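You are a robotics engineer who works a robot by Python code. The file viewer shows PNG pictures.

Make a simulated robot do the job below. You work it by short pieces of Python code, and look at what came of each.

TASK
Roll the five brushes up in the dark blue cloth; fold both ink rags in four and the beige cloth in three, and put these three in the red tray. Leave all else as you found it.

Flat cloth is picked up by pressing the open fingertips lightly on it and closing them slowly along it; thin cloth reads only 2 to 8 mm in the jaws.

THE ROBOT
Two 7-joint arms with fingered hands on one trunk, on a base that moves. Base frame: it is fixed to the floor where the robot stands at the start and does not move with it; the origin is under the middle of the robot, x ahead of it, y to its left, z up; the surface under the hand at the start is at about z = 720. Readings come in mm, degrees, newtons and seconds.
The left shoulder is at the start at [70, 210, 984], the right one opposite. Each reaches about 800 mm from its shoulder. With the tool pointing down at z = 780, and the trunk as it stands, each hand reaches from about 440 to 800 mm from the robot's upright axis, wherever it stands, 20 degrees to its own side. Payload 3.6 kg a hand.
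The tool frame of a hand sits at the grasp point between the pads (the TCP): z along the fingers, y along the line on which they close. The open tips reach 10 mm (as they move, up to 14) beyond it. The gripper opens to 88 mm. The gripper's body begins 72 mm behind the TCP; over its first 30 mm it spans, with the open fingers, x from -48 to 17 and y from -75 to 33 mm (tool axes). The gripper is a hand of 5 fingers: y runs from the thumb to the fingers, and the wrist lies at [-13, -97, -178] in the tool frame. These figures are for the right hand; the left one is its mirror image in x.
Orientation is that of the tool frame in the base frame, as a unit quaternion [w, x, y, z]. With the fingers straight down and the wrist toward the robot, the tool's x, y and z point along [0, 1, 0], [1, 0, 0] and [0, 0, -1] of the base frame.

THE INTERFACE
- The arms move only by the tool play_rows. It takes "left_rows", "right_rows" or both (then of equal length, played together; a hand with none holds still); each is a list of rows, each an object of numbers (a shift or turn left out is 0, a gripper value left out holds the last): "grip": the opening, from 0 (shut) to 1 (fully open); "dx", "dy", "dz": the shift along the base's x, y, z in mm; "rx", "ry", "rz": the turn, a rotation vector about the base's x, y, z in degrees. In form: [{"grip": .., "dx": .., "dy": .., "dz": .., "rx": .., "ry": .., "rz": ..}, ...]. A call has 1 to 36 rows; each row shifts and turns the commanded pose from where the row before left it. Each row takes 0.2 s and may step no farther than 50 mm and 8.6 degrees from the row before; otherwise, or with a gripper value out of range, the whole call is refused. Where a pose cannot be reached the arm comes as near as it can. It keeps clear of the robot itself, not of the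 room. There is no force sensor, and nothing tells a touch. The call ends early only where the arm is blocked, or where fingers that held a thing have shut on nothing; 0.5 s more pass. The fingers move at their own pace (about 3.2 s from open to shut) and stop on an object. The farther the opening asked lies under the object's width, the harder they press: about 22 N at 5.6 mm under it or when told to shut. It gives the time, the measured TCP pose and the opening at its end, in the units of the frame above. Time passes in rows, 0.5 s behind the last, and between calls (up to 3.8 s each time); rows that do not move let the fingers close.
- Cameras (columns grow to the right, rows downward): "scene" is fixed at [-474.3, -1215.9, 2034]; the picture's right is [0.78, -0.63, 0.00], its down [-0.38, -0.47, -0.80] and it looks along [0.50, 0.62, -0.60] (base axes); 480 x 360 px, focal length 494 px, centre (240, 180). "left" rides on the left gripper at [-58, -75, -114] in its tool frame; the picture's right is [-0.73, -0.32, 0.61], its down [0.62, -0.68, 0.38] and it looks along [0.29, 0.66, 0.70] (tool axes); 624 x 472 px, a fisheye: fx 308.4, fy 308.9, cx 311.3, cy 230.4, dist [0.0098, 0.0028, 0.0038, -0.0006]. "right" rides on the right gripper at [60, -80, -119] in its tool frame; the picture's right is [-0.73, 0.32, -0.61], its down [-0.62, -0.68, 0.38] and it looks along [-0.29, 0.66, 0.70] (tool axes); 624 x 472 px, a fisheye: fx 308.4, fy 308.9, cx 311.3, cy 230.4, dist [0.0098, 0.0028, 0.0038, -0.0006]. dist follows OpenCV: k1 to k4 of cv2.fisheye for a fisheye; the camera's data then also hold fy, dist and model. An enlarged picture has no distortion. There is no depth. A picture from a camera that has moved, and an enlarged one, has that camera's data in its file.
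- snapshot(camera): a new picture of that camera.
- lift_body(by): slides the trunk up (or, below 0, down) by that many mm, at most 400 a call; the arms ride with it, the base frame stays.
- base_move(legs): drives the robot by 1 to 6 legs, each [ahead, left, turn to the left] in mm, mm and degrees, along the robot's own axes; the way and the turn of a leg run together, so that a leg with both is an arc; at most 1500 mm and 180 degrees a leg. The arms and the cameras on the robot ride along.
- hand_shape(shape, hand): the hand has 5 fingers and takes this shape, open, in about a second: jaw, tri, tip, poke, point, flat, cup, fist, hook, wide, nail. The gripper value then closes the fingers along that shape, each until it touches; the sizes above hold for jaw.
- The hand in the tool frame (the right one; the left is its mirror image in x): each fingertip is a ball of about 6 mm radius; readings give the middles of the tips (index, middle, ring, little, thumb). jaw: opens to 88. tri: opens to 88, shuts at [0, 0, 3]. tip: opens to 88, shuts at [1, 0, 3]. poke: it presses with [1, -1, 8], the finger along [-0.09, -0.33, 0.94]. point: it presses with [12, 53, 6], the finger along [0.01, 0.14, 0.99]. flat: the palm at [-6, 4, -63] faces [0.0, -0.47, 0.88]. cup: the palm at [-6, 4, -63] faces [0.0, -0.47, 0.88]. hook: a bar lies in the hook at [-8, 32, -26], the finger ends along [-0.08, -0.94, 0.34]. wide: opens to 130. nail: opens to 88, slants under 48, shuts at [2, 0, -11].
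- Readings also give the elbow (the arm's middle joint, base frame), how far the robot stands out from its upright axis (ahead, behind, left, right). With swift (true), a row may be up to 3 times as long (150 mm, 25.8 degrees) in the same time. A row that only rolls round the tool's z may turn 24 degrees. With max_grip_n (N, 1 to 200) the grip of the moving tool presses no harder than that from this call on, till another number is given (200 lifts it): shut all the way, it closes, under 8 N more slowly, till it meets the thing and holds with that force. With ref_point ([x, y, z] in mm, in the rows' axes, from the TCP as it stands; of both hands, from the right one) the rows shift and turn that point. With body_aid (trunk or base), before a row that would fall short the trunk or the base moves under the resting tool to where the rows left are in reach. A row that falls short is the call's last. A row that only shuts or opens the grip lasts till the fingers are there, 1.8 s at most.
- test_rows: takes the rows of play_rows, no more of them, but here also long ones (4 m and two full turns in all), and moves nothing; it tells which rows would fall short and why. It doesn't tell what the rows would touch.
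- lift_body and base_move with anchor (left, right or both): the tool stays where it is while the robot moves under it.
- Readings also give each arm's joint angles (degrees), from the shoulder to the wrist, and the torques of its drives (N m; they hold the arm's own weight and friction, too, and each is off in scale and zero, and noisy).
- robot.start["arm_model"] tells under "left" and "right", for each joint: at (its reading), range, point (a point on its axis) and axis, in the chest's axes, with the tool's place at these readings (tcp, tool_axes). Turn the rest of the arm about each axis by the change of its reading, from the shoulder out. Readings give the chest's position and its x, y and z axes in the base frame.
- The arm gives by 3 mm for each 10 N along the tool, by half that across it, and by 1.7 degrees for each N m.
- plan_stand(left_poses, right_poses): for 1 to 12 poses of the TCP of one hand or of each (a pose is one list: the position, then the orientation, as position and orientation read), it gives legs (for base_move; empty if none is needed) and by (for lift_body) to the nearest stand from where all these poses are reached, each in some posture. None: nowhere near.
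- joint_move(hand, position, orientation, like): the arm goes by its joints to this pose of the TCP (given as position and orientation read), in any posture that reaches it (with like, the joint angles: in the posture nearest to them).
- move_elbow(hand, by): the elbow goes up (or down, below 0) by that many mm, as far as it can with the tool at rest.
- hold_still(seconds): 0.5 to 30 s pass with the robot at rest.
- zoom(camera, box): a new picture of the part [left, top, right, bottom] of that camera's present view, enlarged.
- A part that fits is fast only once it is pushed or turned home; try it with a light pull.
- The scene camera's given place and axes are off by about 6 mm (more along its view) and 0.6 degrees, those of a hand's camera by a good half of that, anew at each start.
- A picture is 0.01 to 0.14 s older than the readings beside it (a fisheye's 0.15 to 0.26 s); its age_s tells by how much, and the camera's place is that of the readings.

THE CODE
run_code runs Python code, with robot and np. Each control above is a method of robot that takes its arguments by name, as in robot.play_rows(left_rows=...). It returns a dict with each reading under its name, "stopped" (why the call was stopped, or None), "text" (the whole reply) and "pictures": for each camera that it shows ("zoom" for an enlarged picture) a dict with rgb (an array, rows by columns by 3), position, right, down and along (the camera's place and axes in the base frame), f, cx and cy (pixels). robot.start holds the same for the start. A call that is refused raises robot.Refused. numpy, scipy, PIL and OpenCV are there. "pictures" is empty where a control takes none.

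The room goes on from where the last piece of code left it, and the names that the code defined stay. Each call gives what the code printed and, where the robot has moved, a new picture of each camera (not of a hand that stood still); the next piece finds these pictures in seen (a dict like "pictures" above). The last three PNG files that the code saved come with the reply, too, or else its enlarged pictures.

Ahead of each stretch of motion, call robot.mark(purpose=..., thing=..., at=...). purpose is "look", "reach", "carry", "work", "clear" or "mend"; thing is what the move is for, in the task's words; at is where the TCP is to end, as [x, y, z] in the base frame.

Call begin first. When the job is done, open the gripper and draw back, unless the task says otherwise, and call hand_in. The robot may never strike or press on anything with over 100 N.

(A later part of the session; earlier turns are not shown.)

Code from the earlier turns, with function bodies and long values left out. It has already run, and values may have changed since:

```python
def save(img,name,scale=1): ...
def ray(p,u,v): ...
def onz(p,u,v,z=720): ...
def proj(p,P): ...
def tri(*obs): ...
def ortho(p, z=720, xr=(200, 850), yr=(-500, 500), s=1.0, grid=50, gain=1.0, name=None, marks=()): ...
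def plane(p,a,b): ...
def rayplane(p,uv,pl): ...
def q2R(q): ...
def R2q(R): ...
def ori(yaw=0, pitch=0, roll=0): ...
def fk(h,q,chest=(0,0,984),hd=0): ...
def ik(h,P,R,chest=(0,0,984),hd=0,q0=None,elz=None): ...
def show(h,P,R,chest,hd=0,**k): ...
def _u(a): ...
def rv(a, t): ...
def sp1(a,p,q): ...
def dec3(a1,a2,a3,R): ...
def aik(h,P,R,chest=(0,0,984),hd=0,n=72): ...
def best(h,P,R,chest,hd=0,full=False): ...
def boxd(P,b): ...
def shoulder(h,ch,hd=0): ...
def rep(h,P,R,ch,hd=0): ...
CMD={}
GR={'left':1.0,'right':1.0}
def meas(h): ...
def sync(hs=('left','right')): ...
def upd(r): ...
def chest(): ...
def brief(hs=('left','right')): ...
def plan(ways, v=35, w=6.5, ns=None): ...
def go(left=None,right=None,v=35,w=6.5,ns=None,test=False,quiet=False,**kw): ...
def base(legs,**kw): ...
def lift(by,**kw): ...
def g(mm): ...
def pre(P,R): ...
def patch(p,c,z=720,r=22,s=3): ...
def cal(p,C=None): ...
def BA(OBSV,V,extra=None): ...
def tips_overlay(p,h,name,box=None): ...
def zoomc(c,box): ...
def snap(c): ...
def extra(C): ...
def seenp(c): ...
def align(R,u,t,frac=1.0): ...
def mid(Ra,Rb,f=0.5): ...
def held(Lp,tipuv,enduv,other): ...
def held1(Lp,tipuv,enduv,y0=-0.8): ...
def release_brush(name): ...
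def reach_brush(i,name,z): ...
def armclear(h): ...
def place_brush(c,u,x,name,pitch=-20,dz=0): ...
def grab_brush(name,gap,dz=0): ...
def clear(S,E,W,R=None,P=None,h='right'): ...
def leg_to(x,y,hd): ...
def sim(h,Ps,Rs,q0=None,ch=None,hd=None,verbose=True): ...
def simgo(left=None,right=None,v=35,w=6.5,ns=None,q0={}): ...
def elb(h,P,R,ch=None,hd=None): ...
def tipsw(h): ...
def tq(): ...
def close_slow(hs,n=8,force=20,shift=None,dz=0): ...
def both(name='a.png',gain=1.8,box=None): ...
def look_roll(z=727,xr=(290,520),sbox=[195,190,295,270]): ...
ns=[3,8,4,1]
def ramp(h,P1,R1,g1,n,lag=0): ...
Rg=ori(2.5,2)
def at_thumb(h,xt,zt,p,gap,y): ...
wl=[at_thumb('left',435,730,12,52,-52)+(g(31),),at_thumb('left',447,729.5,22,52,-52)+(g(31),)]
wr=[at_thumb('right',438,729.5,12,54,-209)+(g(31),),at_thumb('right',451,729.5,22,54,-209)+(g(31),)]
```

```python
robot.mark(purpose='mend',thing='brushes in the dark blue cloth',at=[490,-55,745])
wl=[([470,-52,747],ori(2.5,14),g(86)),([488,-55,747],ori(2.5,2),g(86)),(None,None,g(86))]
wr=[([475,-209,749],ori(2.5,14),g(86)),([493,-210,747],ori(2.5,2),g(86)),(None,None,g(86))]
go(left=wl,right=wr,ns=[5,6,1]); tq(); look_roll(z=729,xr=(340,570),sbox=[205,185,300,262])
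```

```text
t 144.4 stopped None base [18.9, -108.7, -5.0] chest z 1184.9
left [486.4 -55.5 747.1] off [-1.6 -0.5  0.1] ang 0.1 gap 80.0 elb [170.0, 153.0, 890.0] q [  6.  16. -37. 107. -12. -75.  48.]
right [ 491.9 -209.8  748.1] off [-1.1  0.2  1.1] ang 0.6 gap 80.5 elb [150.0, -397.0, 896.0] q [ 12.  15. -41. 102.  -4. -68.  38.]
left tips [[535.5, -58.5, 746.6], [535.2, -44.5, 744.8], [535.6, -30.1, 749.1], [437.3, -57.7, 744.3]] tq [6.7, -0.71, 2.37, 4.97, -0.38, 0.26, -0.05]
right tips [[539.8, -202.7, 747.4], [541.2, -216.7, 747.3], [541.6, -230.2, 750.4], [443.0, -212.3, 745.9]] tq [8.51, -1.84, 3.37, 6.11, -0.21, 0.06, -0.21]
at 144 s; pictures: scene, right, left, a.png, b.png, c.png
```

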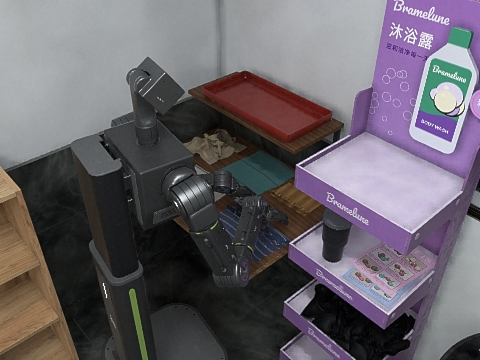

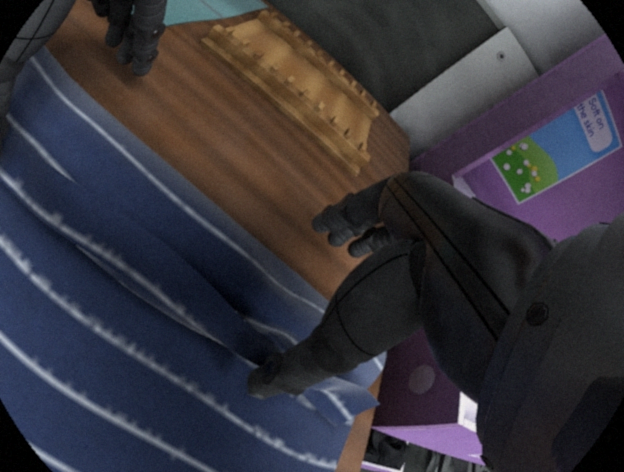

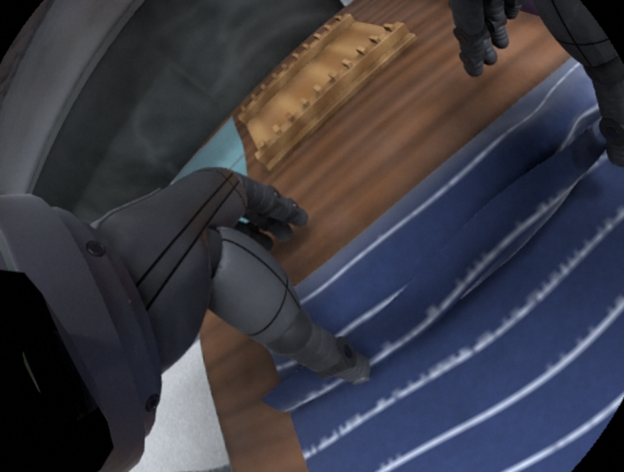

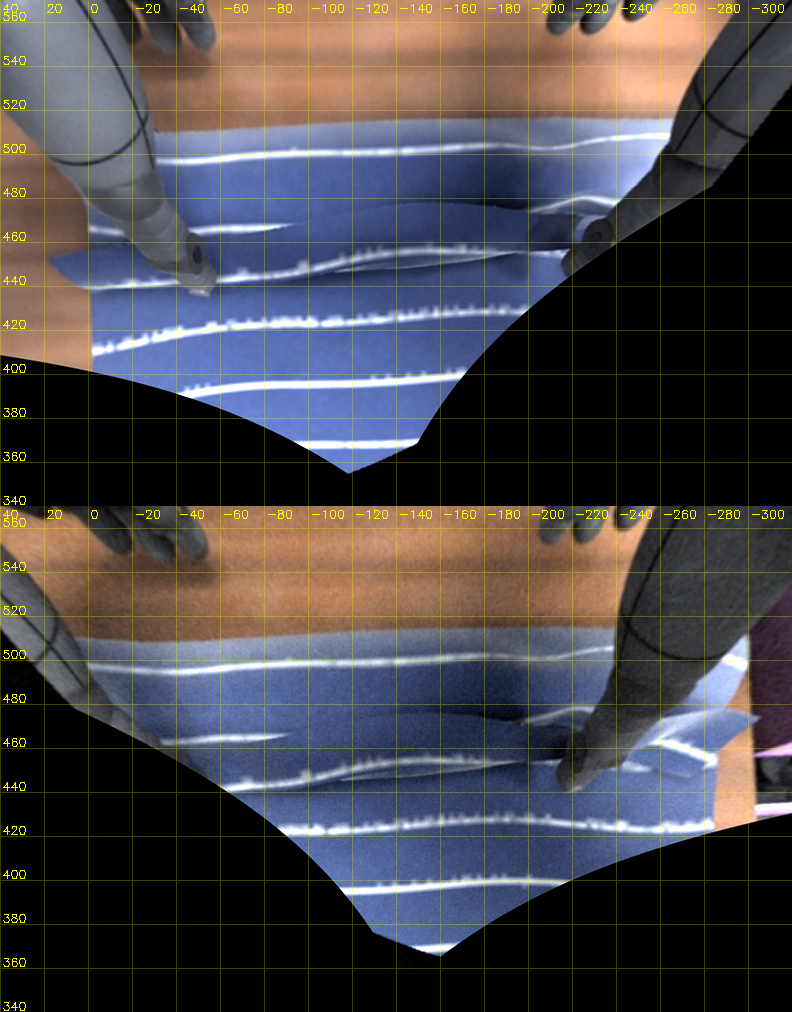

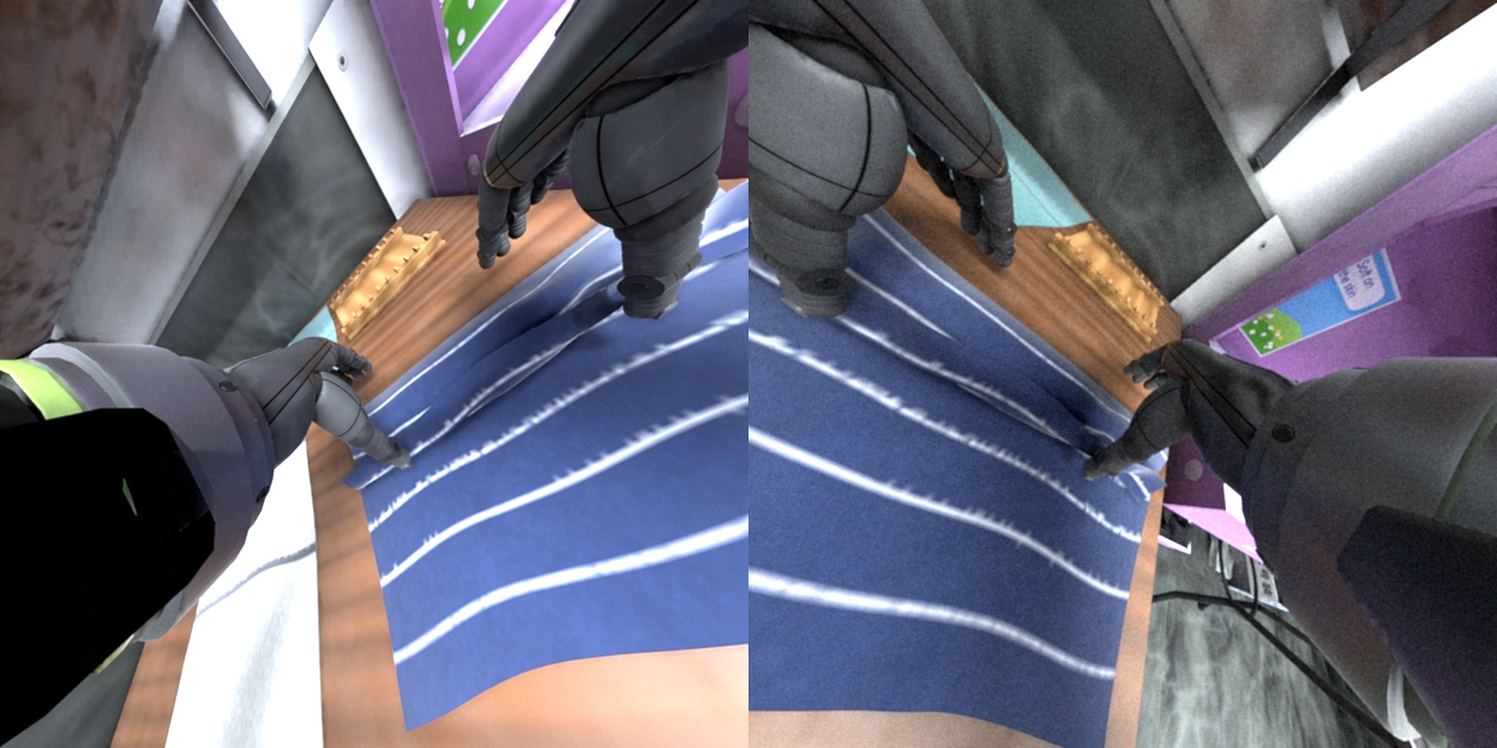

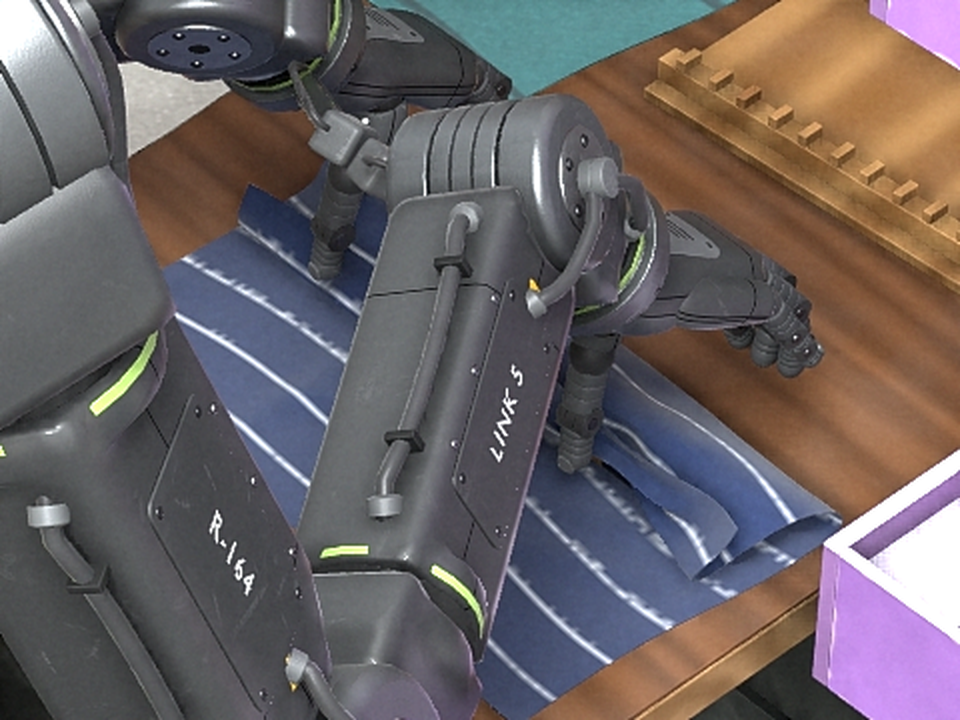

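```python
robot.mark(purpose='work',thing='brushes in the dark blue cloth',at=[478,-55,730])
Rg=ori(2.5,-0.5)
go(left=[([486,-55,736],Rg,g(72)),([486,-55,729.3],Rg,g(72)),(None,None,g(72))],right=[([491,-207,736],Rg,g(72)),([491,-207,728.8],Rg,g(72)),(None,None,g(72))],ns=[2,2,1],max_grip_n=15); tq()
wl=ramp('left',[486,-55,729.5],Rg,g(50),4); wr=ramp('right',[491,-207,729],Rg,g(50),4)
wl+=[([486-2*k,-55,729.5],Rg,g(50-4*k)) for k in range(1,7)]; wr+=[([491-2*k,-207,729],Rg,g(50-4*k)) for k in range(1,7)]
try: go(left=wl,right=wr,ns=[1]*len(wl))
except RuntimeError: pass
tq(); look_roll(z=729,xr=(340,570),sbox=[205,185,300,262])
```

```text
t 145.8 stopped None base [18.9, -108.7, -5.0] chest z 1185.0
left [485.  -54.8 730.5] off [-1.   0.2  1.2] ang 0.1 gap 74.1 elb [172.0, 151.0, 890.0] q [  7.  15. -37. 104. -10. -74.  48.]
right [ 489.9 -206.7  729.9] off [-1.1  0.3  1.1] ang 0.4 gap 71.8 elb [153.0, -391.0, 895.0] q [ 13.  14. -41.  98.  -2. -68.  37.]
left tips [[527.1, -58.1, 727.1], [527.5, -44.5, 728.0], [526.0, -29.9, 730.7], [442.2, -56.2, 727.0]] tq [4.38, -0.32, 1.52, 3.94, -0.14, 0.04, 0.03]
right tips [[531.6, -200.4, 725.7], [532.3, -214.6, 726.1], [532.6, -228.7, 730.3], [447.9, -208.1, 728.2]] tq [7.97, -0.94, 3.16, 6.34, -0.26, 0.1, -0.19]
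t 151.2 stopped None base [18.9, -108.7, -5.0] chest z 1185.5
left [472.2 -55.3 733.4] off [-1.8 -0.3  3.9] ang 0.1 gap 26.7 elb [166.0, 156.0, 890.0] q [  6.  16. -38. 106. -10. -75.  49.]
right [ 478.3 -206.4  733.8] off [-0.7  0.6  4.8] ang 0.6 gap 24.6 elb [145.0, -394.0, 894.0] q [ 11.  15. -41. 100.  -3. -69.  38.]
left tips [[492.9, -60.4, 730.2], [491.2, -44.7, 730.9], [491.8, -31.9, 733.5], [459.8, -55.8, 733.8]] tq [3.78, 0.4, 1.37, 2.02, 0.02, -0.13, -0.04]
right tips [[497.3, -200.2, 730.5], [496.8, -216.2, 732.6], [499.1, -228.1, 733.9], [468.8, -206.4, 734.3]] tq [4.64, -0.45, 1.96, 3.17, 0.34, -0.88, -0.26]
at 153 s; pictures: scene, right, left, a.png, b.png, c.png
```

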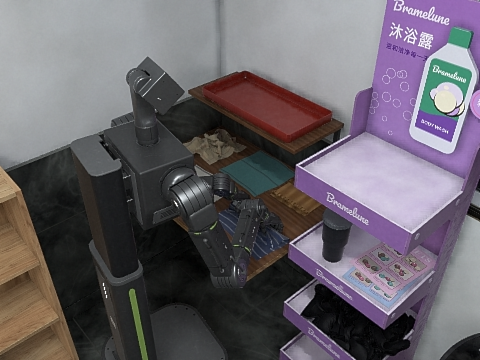

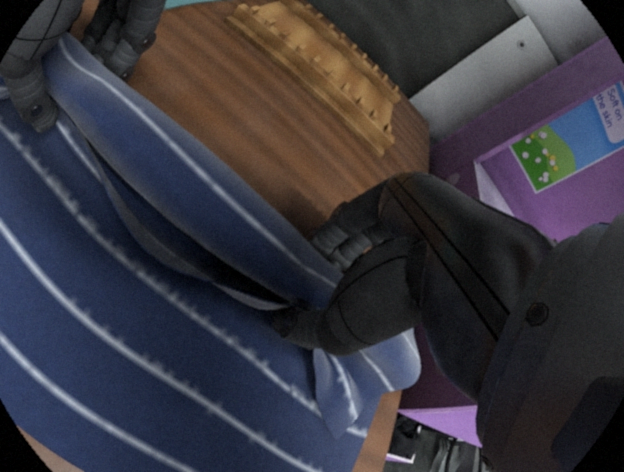

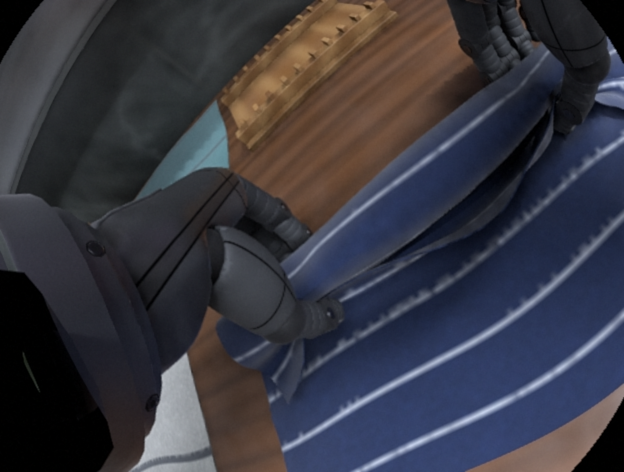

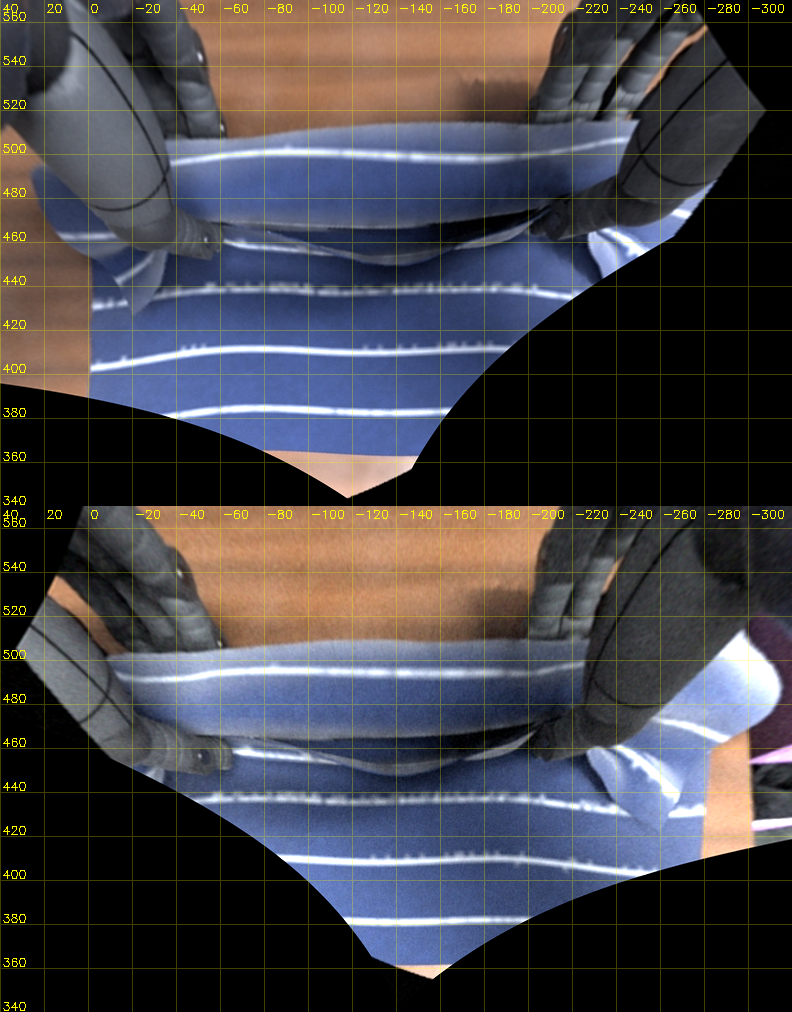

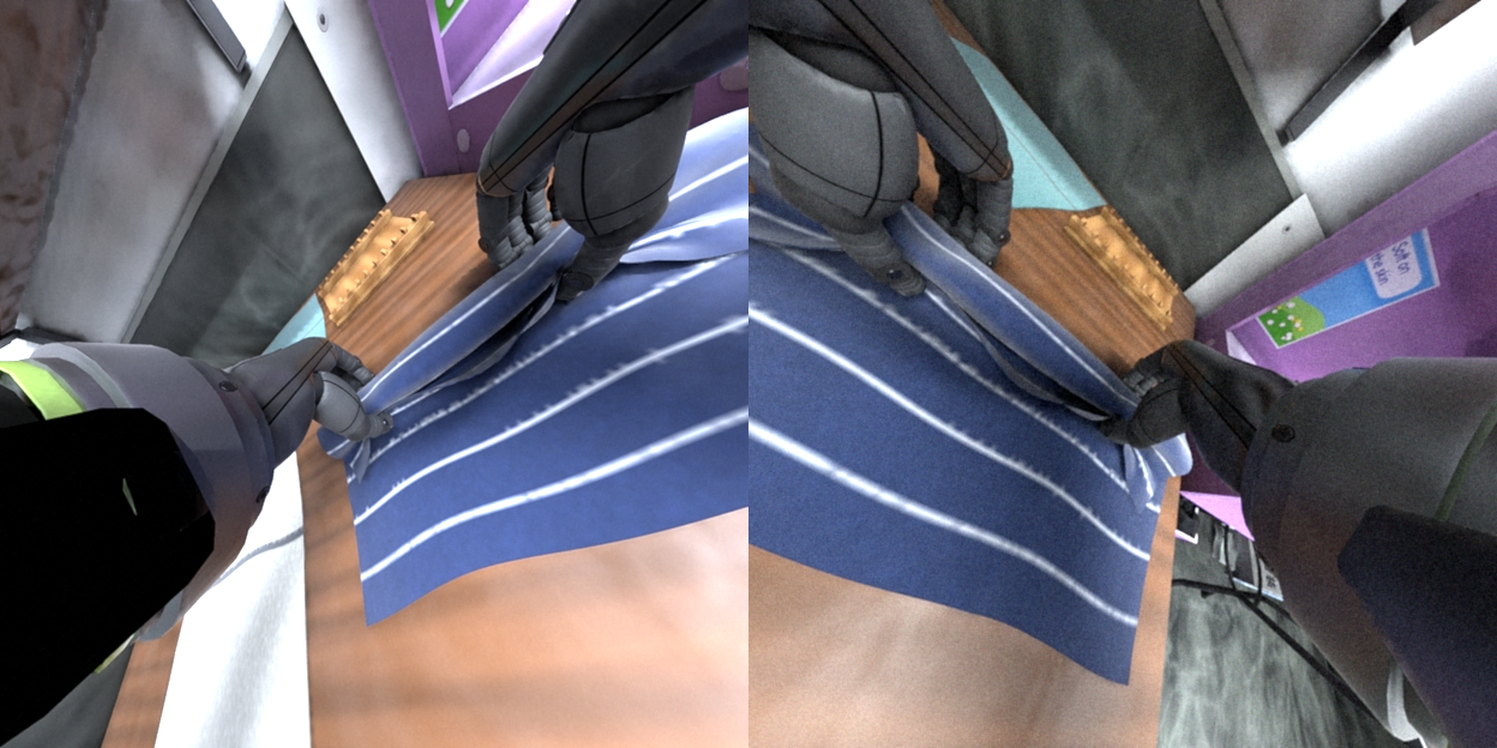

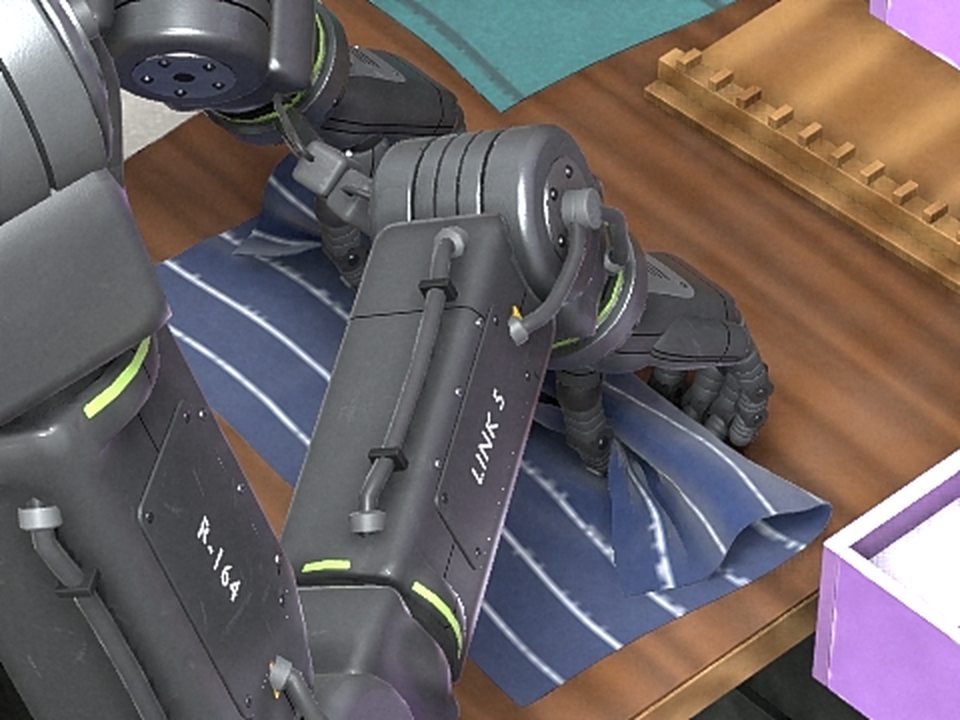

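```python
def at_thumb(h,xt,zt,p,sep,y):
    R=ori(2.5,p); t=R.apply([0,-sep/2+1,1.0]); return np.array([xt-t[0],y,zt-t[2]]),R
wl=[at_thumb('left',x,z,p,33,-55)+(g(24),) for x,z,p in ((466,730.5,10),(476,729.5,22),(486,729.5,34),(494,729.5,45))]
wr=[at_thumb('right',x,z,p,31,-207)+(g(24),) for x,z,p in ((473,730,10),(483,729,22),(493,729,34),(501,729,45))]
print([w[0] for w in wl])
robot.mark(purpose='work',thing='roll of the dark blue cloth',at=wl[-1][0].round(0).tolist())
simgo(left=wl,right=wr,ns=[2]*4)
try: go(left=wl,right=wr,ns=[2]*4)
except RuntimeError: pass
tq(); look_roll(z=729,xr=(370,600),sbox=[205,180,300,257])
```

```text
[array([481.1, -55. , 734.2]), array([490. , -55. , 736.2]), array([498.3, -55. , 739. ]), array([504.2, -55. , 741.2])]
left worst (26, 'table', 8, array([130., 162., 886.])) | min margin 6 max jump 10 | end (26, 'table') [130. 162. 886.] [ -1.  17. -47.  91. -78. -53.  99.]
right worst (25, 'table', 8, array([  76., -371.,  881.])) | min margin 13 max jump 20 | end (25, 'table') [  76. -371.  881.] [ -3.  12. -37.  88. -85. -29.  98.]
t 155.0 stopped None base [18.9, -108.7, -5.0] chest z 1185.3
left [502.5 -54.9 742.1] off [-1.7  0.1  0.9] ang 0.3 gap 22.5 elb [118.0, 157.0, 884.0] q [ -3.  16. -44.  92. -79. -50.  98.]
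right [ 508.6 -206.7  741.4] off [-1.9  0.3  1.4] ang 0.2 gap 22.8 elb [75.0, -375.0, 881.0] q [ -3.  12. -38.  89. -85. -30.  98.]
left tips [[518.4, -59.7, 751.1], [517.3, -44.4, 752.5], [515.8, -31.2, 754.7], [491.2, -54.7, 727.8]] tq [3.18, 0.23, 1.19, 3.96, -0.39, -0.07, 0.01]
right tips [[523.0, -200.9, 750.7], [523.6, -216.3, 752.8], [522.4, -228.8, 754.0], [497.7, -207.0, 728.1]] tq [5.45, -0.97, 1.72, 5.5, -0.25, -0.42, -0.17]
at 155 s; pictures: scene, right, left, a.png, b.png, c.png
```

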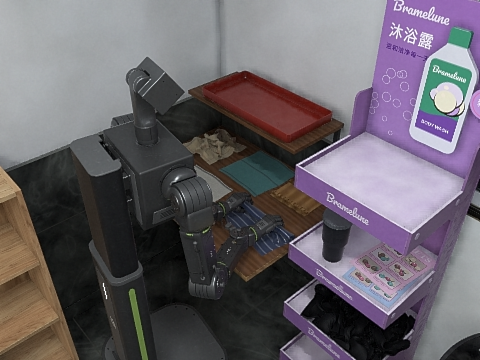

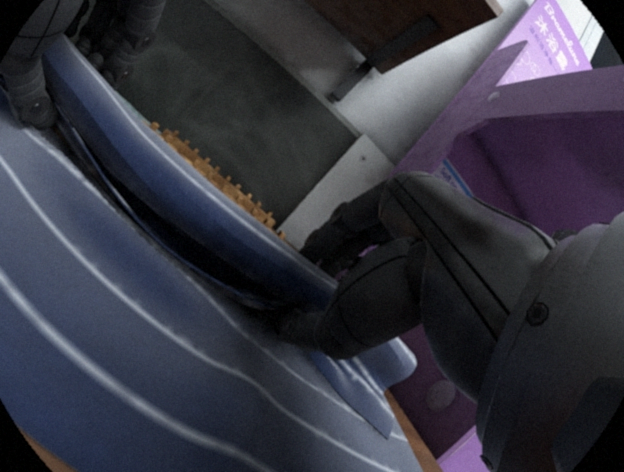

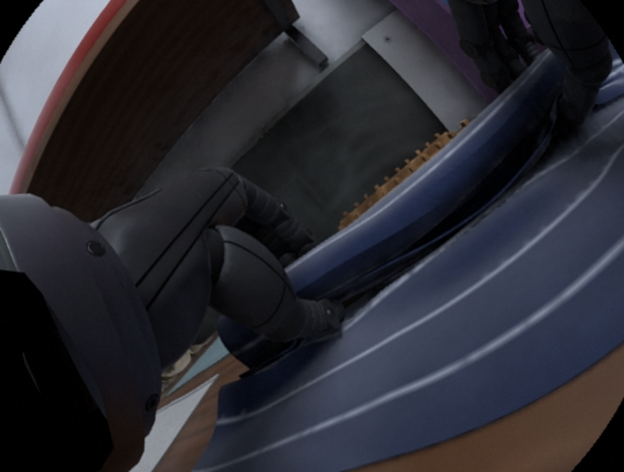

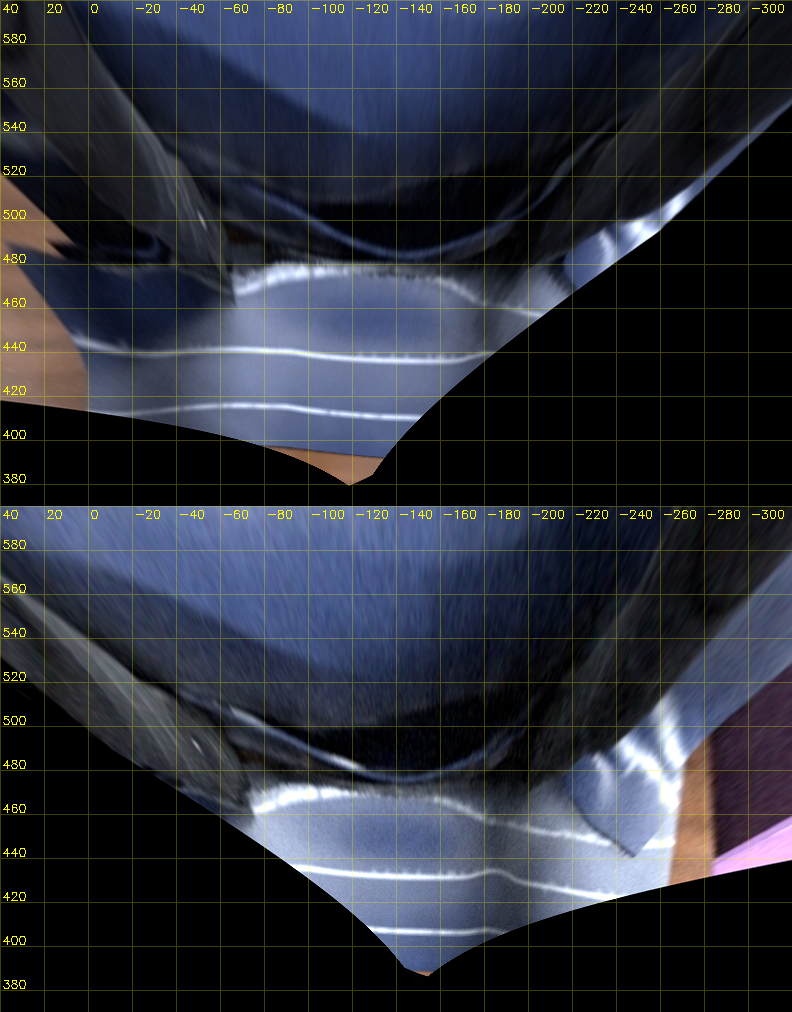

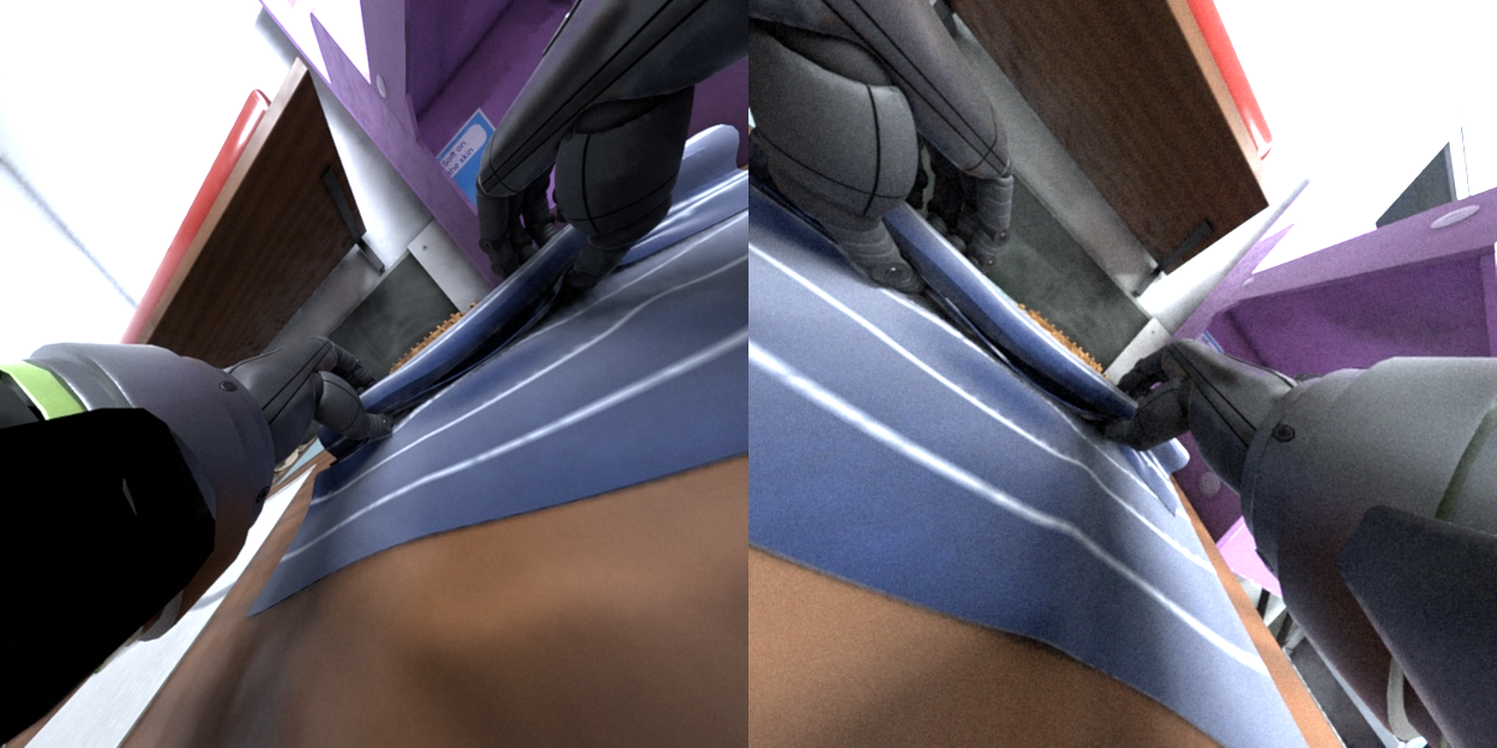

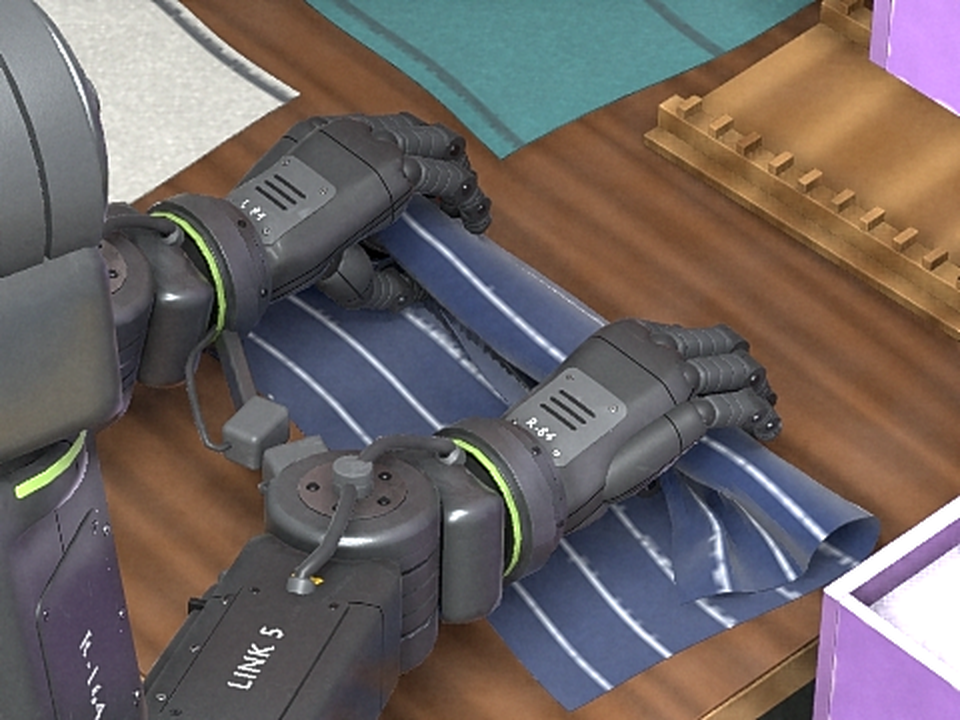

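```python
def ft(f,t,y,dx=0,yaw=2.5):
    f=np.array(f,float);t=np.array(t,float); d=f-t; sep=np.linalg.norm(d); p=np.degrees(np.arctan2(d[1],d[0])); R=ori(yaw,p)
    m=(f+t)/2; return np.array([m[0]+dx,y,m[1]])-R.apply([0,0,2.5])*[1,0,1],R,g(sep-12)
path=[((514,753.5),(477,729.5)),((498,755),(459,730)),((482,753.5),(443,730)),((470,750),(430,730))]
wl=[ft(f,t,-55) for f,t in path]; wr=[ft(f,t,-207,6) for f,t in path]
try: go(left=wl,right=wr,ns=[3,2,2,2])
except RuntimeError: pass
tq(); look_roll(z=729,xr=(340,570),sbox=[205,185,300,262])
```

```text
t 157.7 stopped None base [18.9, -108.7, -5.0] chest z 1184.6
left [447.9 -55.1 742.3] off [-1.  -0.1  0.1] ang 0.2 gap 32.9 elb [84.0, 167.0, 887.0] q [-10.  17. -41. 109. -51. -55.  70.]
right [ 454. -207.  743.] off [-0.9  0.   0.8] ang 0.4 gap 22.1 elb [57.0, -404.0, 887.0] q [ -6.  18. -41. 107. -41. -44.  59.]
left tips [[468.9, -59.1, 749.5], [469.1, -44.6, 750.2], [468.3, -31.0, 751.4], [427.9, -56.1, 730.6]] tq [2.43, 0.27, 1.2, 5.49, -0.56, 0.16, 0.0]
right tips [[468.3, -201.4, 747.5], [471.2, -214.9, 747.6], [465.5, -229.7, 747.7], [439.5, -207.4, 733.7]] tq [5.11, -0.37, 2.11, 6.76, -0.31, 0.02, -0.14]
at 158 s; pictures: scene, right, left, a.png, b.png, c.png
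```

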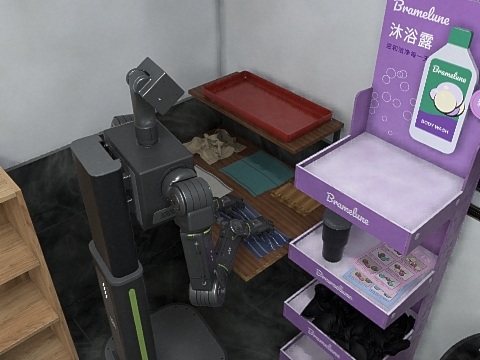

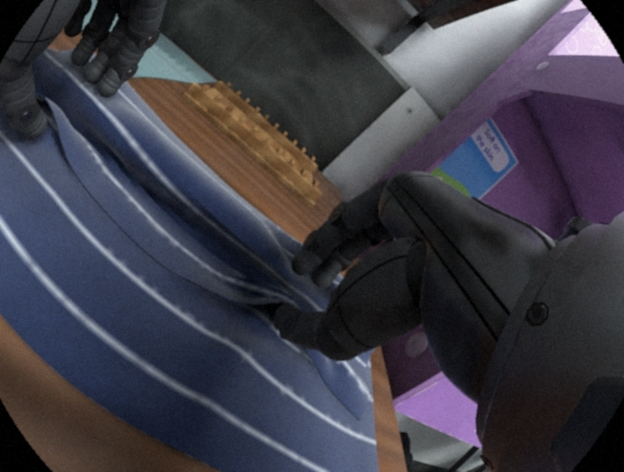

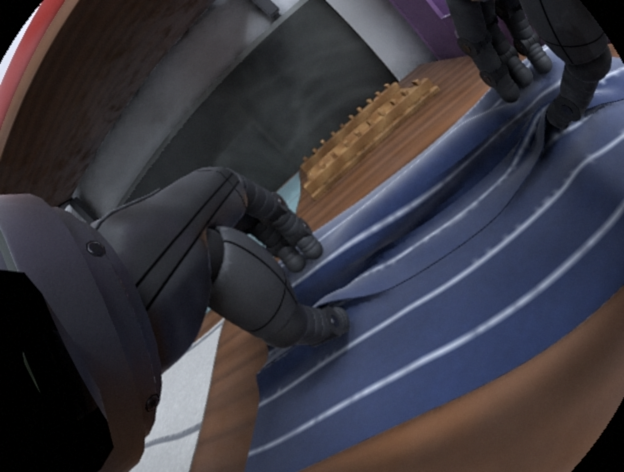

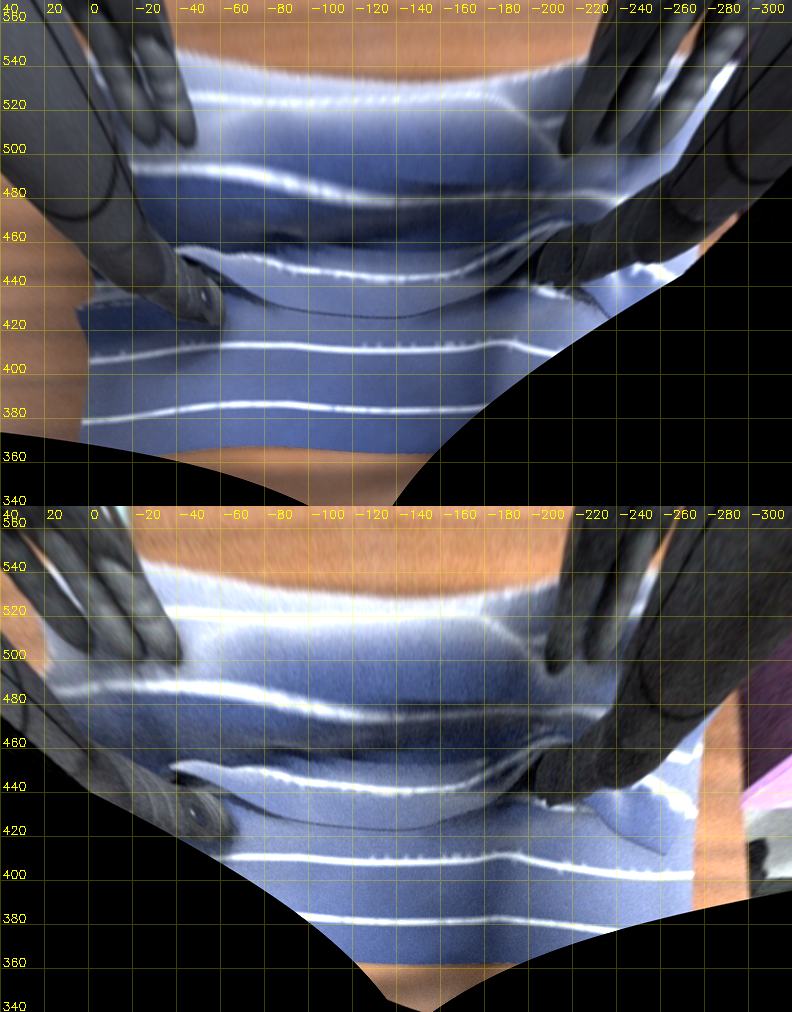

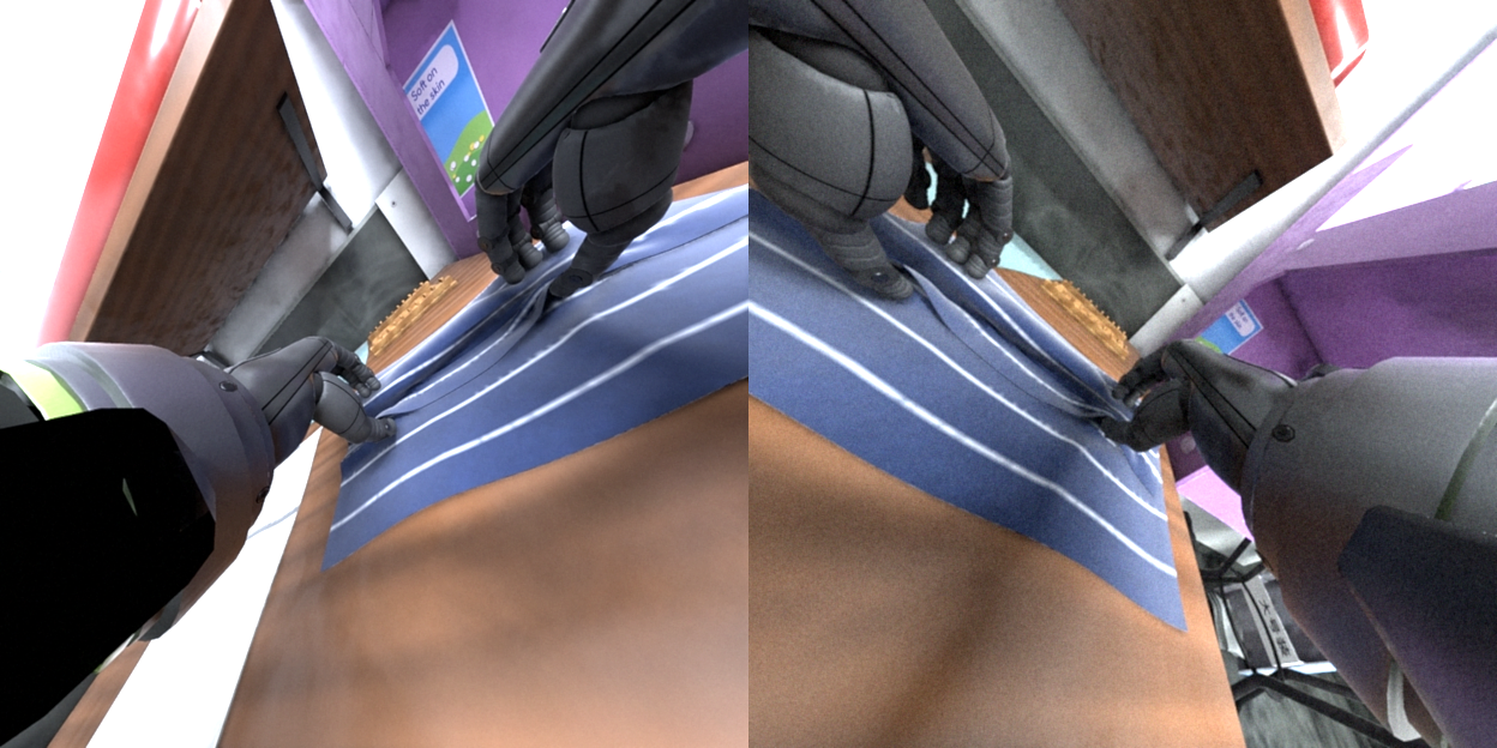

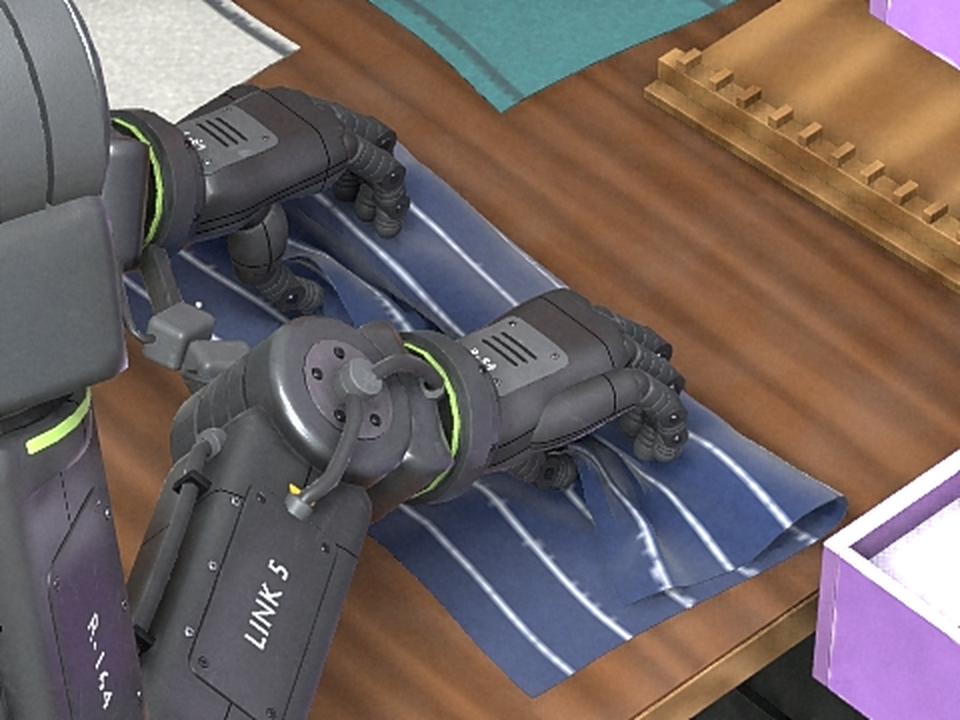

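```python
s=cal(zoomc('scene',[245,222,295,260])); save(np.clip(s['rgb']*1.9,0,255),'a.png',2)
s=cal(zoomc('scene',[205,190,295,262])); ortho(s,z=729,xr=(340,560),yr=(-320,40),s=3,gain=1.9,grid=20,name='b.png')
a=cal(zoomc('left',[320,60,600,340])); b=cal(zoomc('right',[30,60,310,340])); save(np.clip(np.hstack([a['rgb'],b['rgb']])*2.2,0,255),'c.png',1.2)
```

```text
at 158 s; pictures: a.png, b.png, c.png
```

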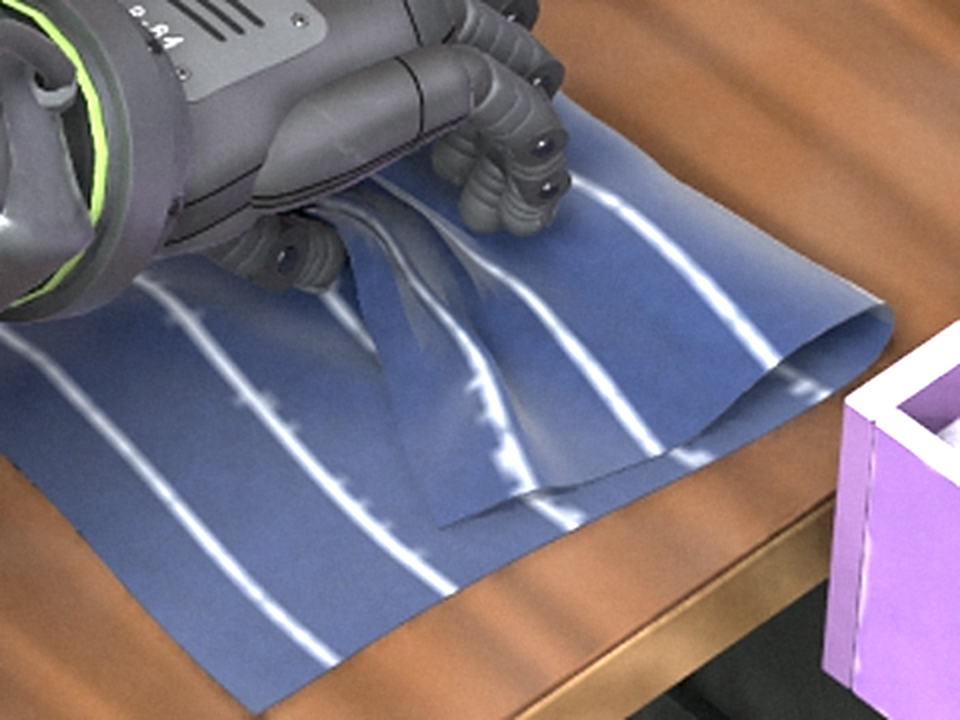

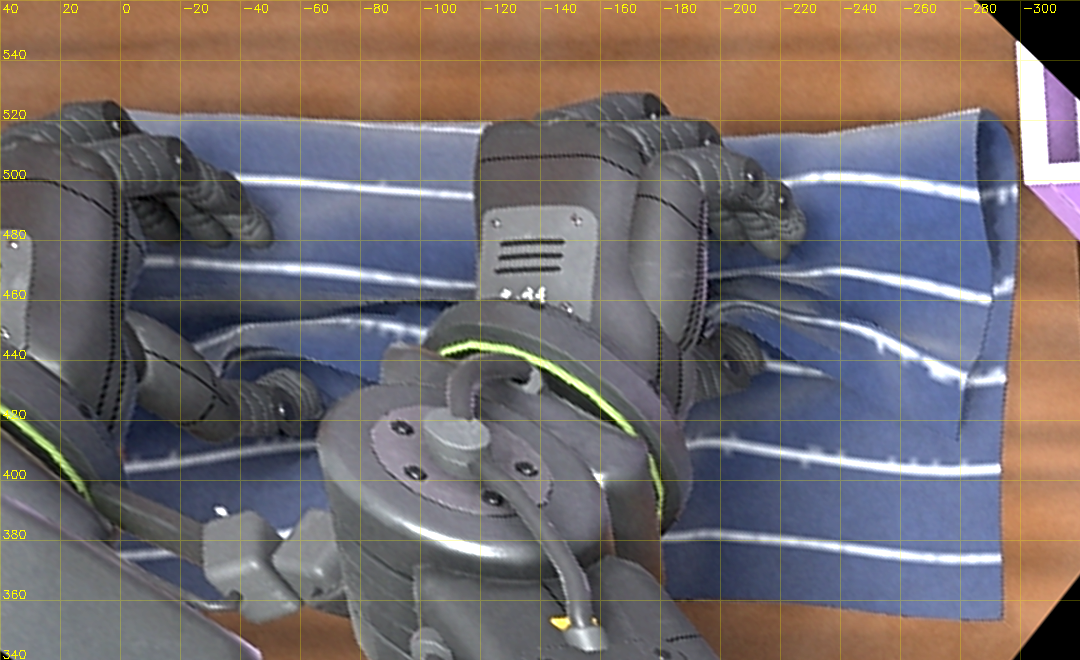

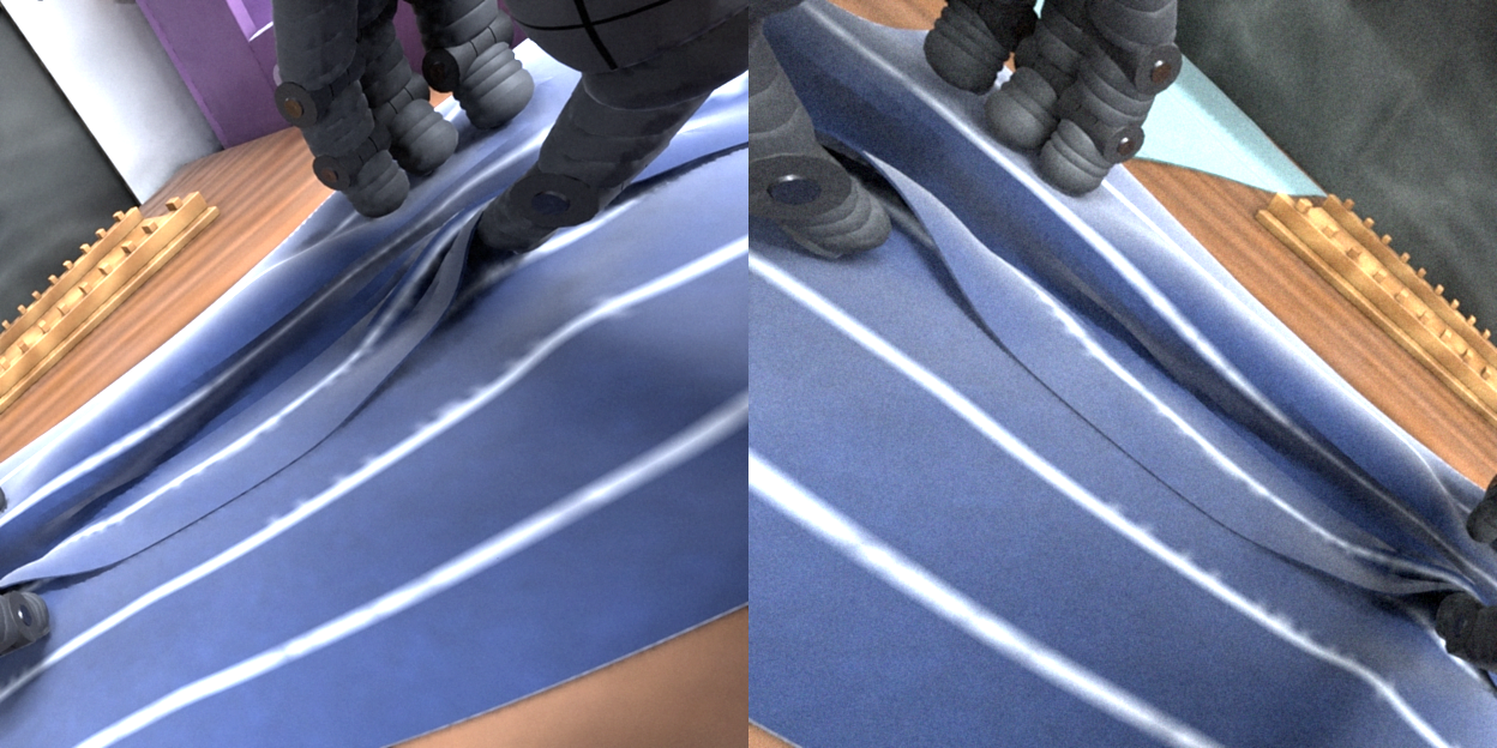

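```python
ch,hd=chest()
for zc in (1185,1260,1330):
    print(zc)
    for h,y,sg in (('left',-58,-1),('right',-222,1)):
        for yaw in (0,15):
            print('  ',h,yaw,[rep(h,[x,y,z],ori(-1.5+sg*yaw,p),(ch[0],ch[1],zc),hd) for x,z,p in ((388,728,1),(440,815,0),(440,815,15),(500,830,0),(590,735,-5))])
```

```text
1185
   left 0 ["m16 (108, 'table') ez887", "m10 (117, 'shelf') ez1186", "m16 (171, 'table') ez882", "m16 (114, 'shelf') ez1182", "m30 (69, 'shelf') ez1079"]
   left 15 ["m20 (108, 'table') ez888", "m17 (125, 'shelf') ez1157", "m17 (170, 'table') ez883", "m23 (108, 'shelf') ez1150", "m38 (69, 'shelf') ez1068"]
   right 0 ["m17 (108, 'table') ez883", "m13 (57, 'stand_top') ez1165", "m18 (147, 'stand_top') ez879", "m20 (26, 'stand_top') ez1173", "m34 (2, 'stand_top') ez1072"]
   right 15 ["m19 (104, 'stand_top') ez1065", "m21 (68, 'stand_top') ez1134", "m20 (127, 'stand_top') ez923", "m27 (21, 'stand_top') ez1140", "m41 (6, 'stand_top') ez1062"]
1260
   left 0 ["m27 (108, 'table') ez959", "m11 (126, 'shelf') ez1191", "m28 (171, 'table') ez958", "m18 (115, 'shelf') ez1192", "m37 (70, 'shelf') ez1095"]
   left 15 ["m32 (108, 'table') ez960", "m20 (138, 'shelf') ez1167", "m30 (171, 'table') ez960", "m26 (108, 'shelf') ez1165", "m44 (69, 'shelf') ez1087"]
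   right 0 ["m29 (108, 'table') ez957", "m16 (68, 'stand_top') ez1176", "m30 (147, 'stand_top') ez956", "m22 (29, 'stand_top') ez1186", "m35 (17, 'stand_top') ez1069"]
   right 15 ["m33 (108, 'table') ez959", "m26 (71, 'stand_top') ez1152", "m33 (127, 'stand_top') ez984", "m32 (22, 'stand_top') ez1160", "m37 (11, 'stand_top') ez1070"]
1330
   left 0 ["m34 (108, 'table') ez1026", "m23 (178, 'shelf') ez1023", "m33 (171, 'table') ez1026", "m22 (116, 'shelf') ez1201", "m29 (75, 'shelf') ez1112"]
   left 15 ["m41 (108, 'table') ez1033", "m27 (170, 'shelf') ez1023", "m43 (171, 'table') ez1037", "m32 (108, 'shelf') ez1180", "m30 (70, 'shelf') ez1112"]
   right 0 ["m37 (108, 'table') ez1028", "m25 (103, 'stand_top') ez1022", "m37 (147, 'stand_top') ez1029", "m27 (37, 'stand_top') ez1186", 'X']
   right 15 ["m44 (108, 'table') ez1037", "m32 (75, 'stand_top') ez1169", "m46 (127, 'stand_top') ez1040", "m37 (26, 'stand_top') ez1177", 'X']
at 158 s; pictures: none, as the robot has not moved
```

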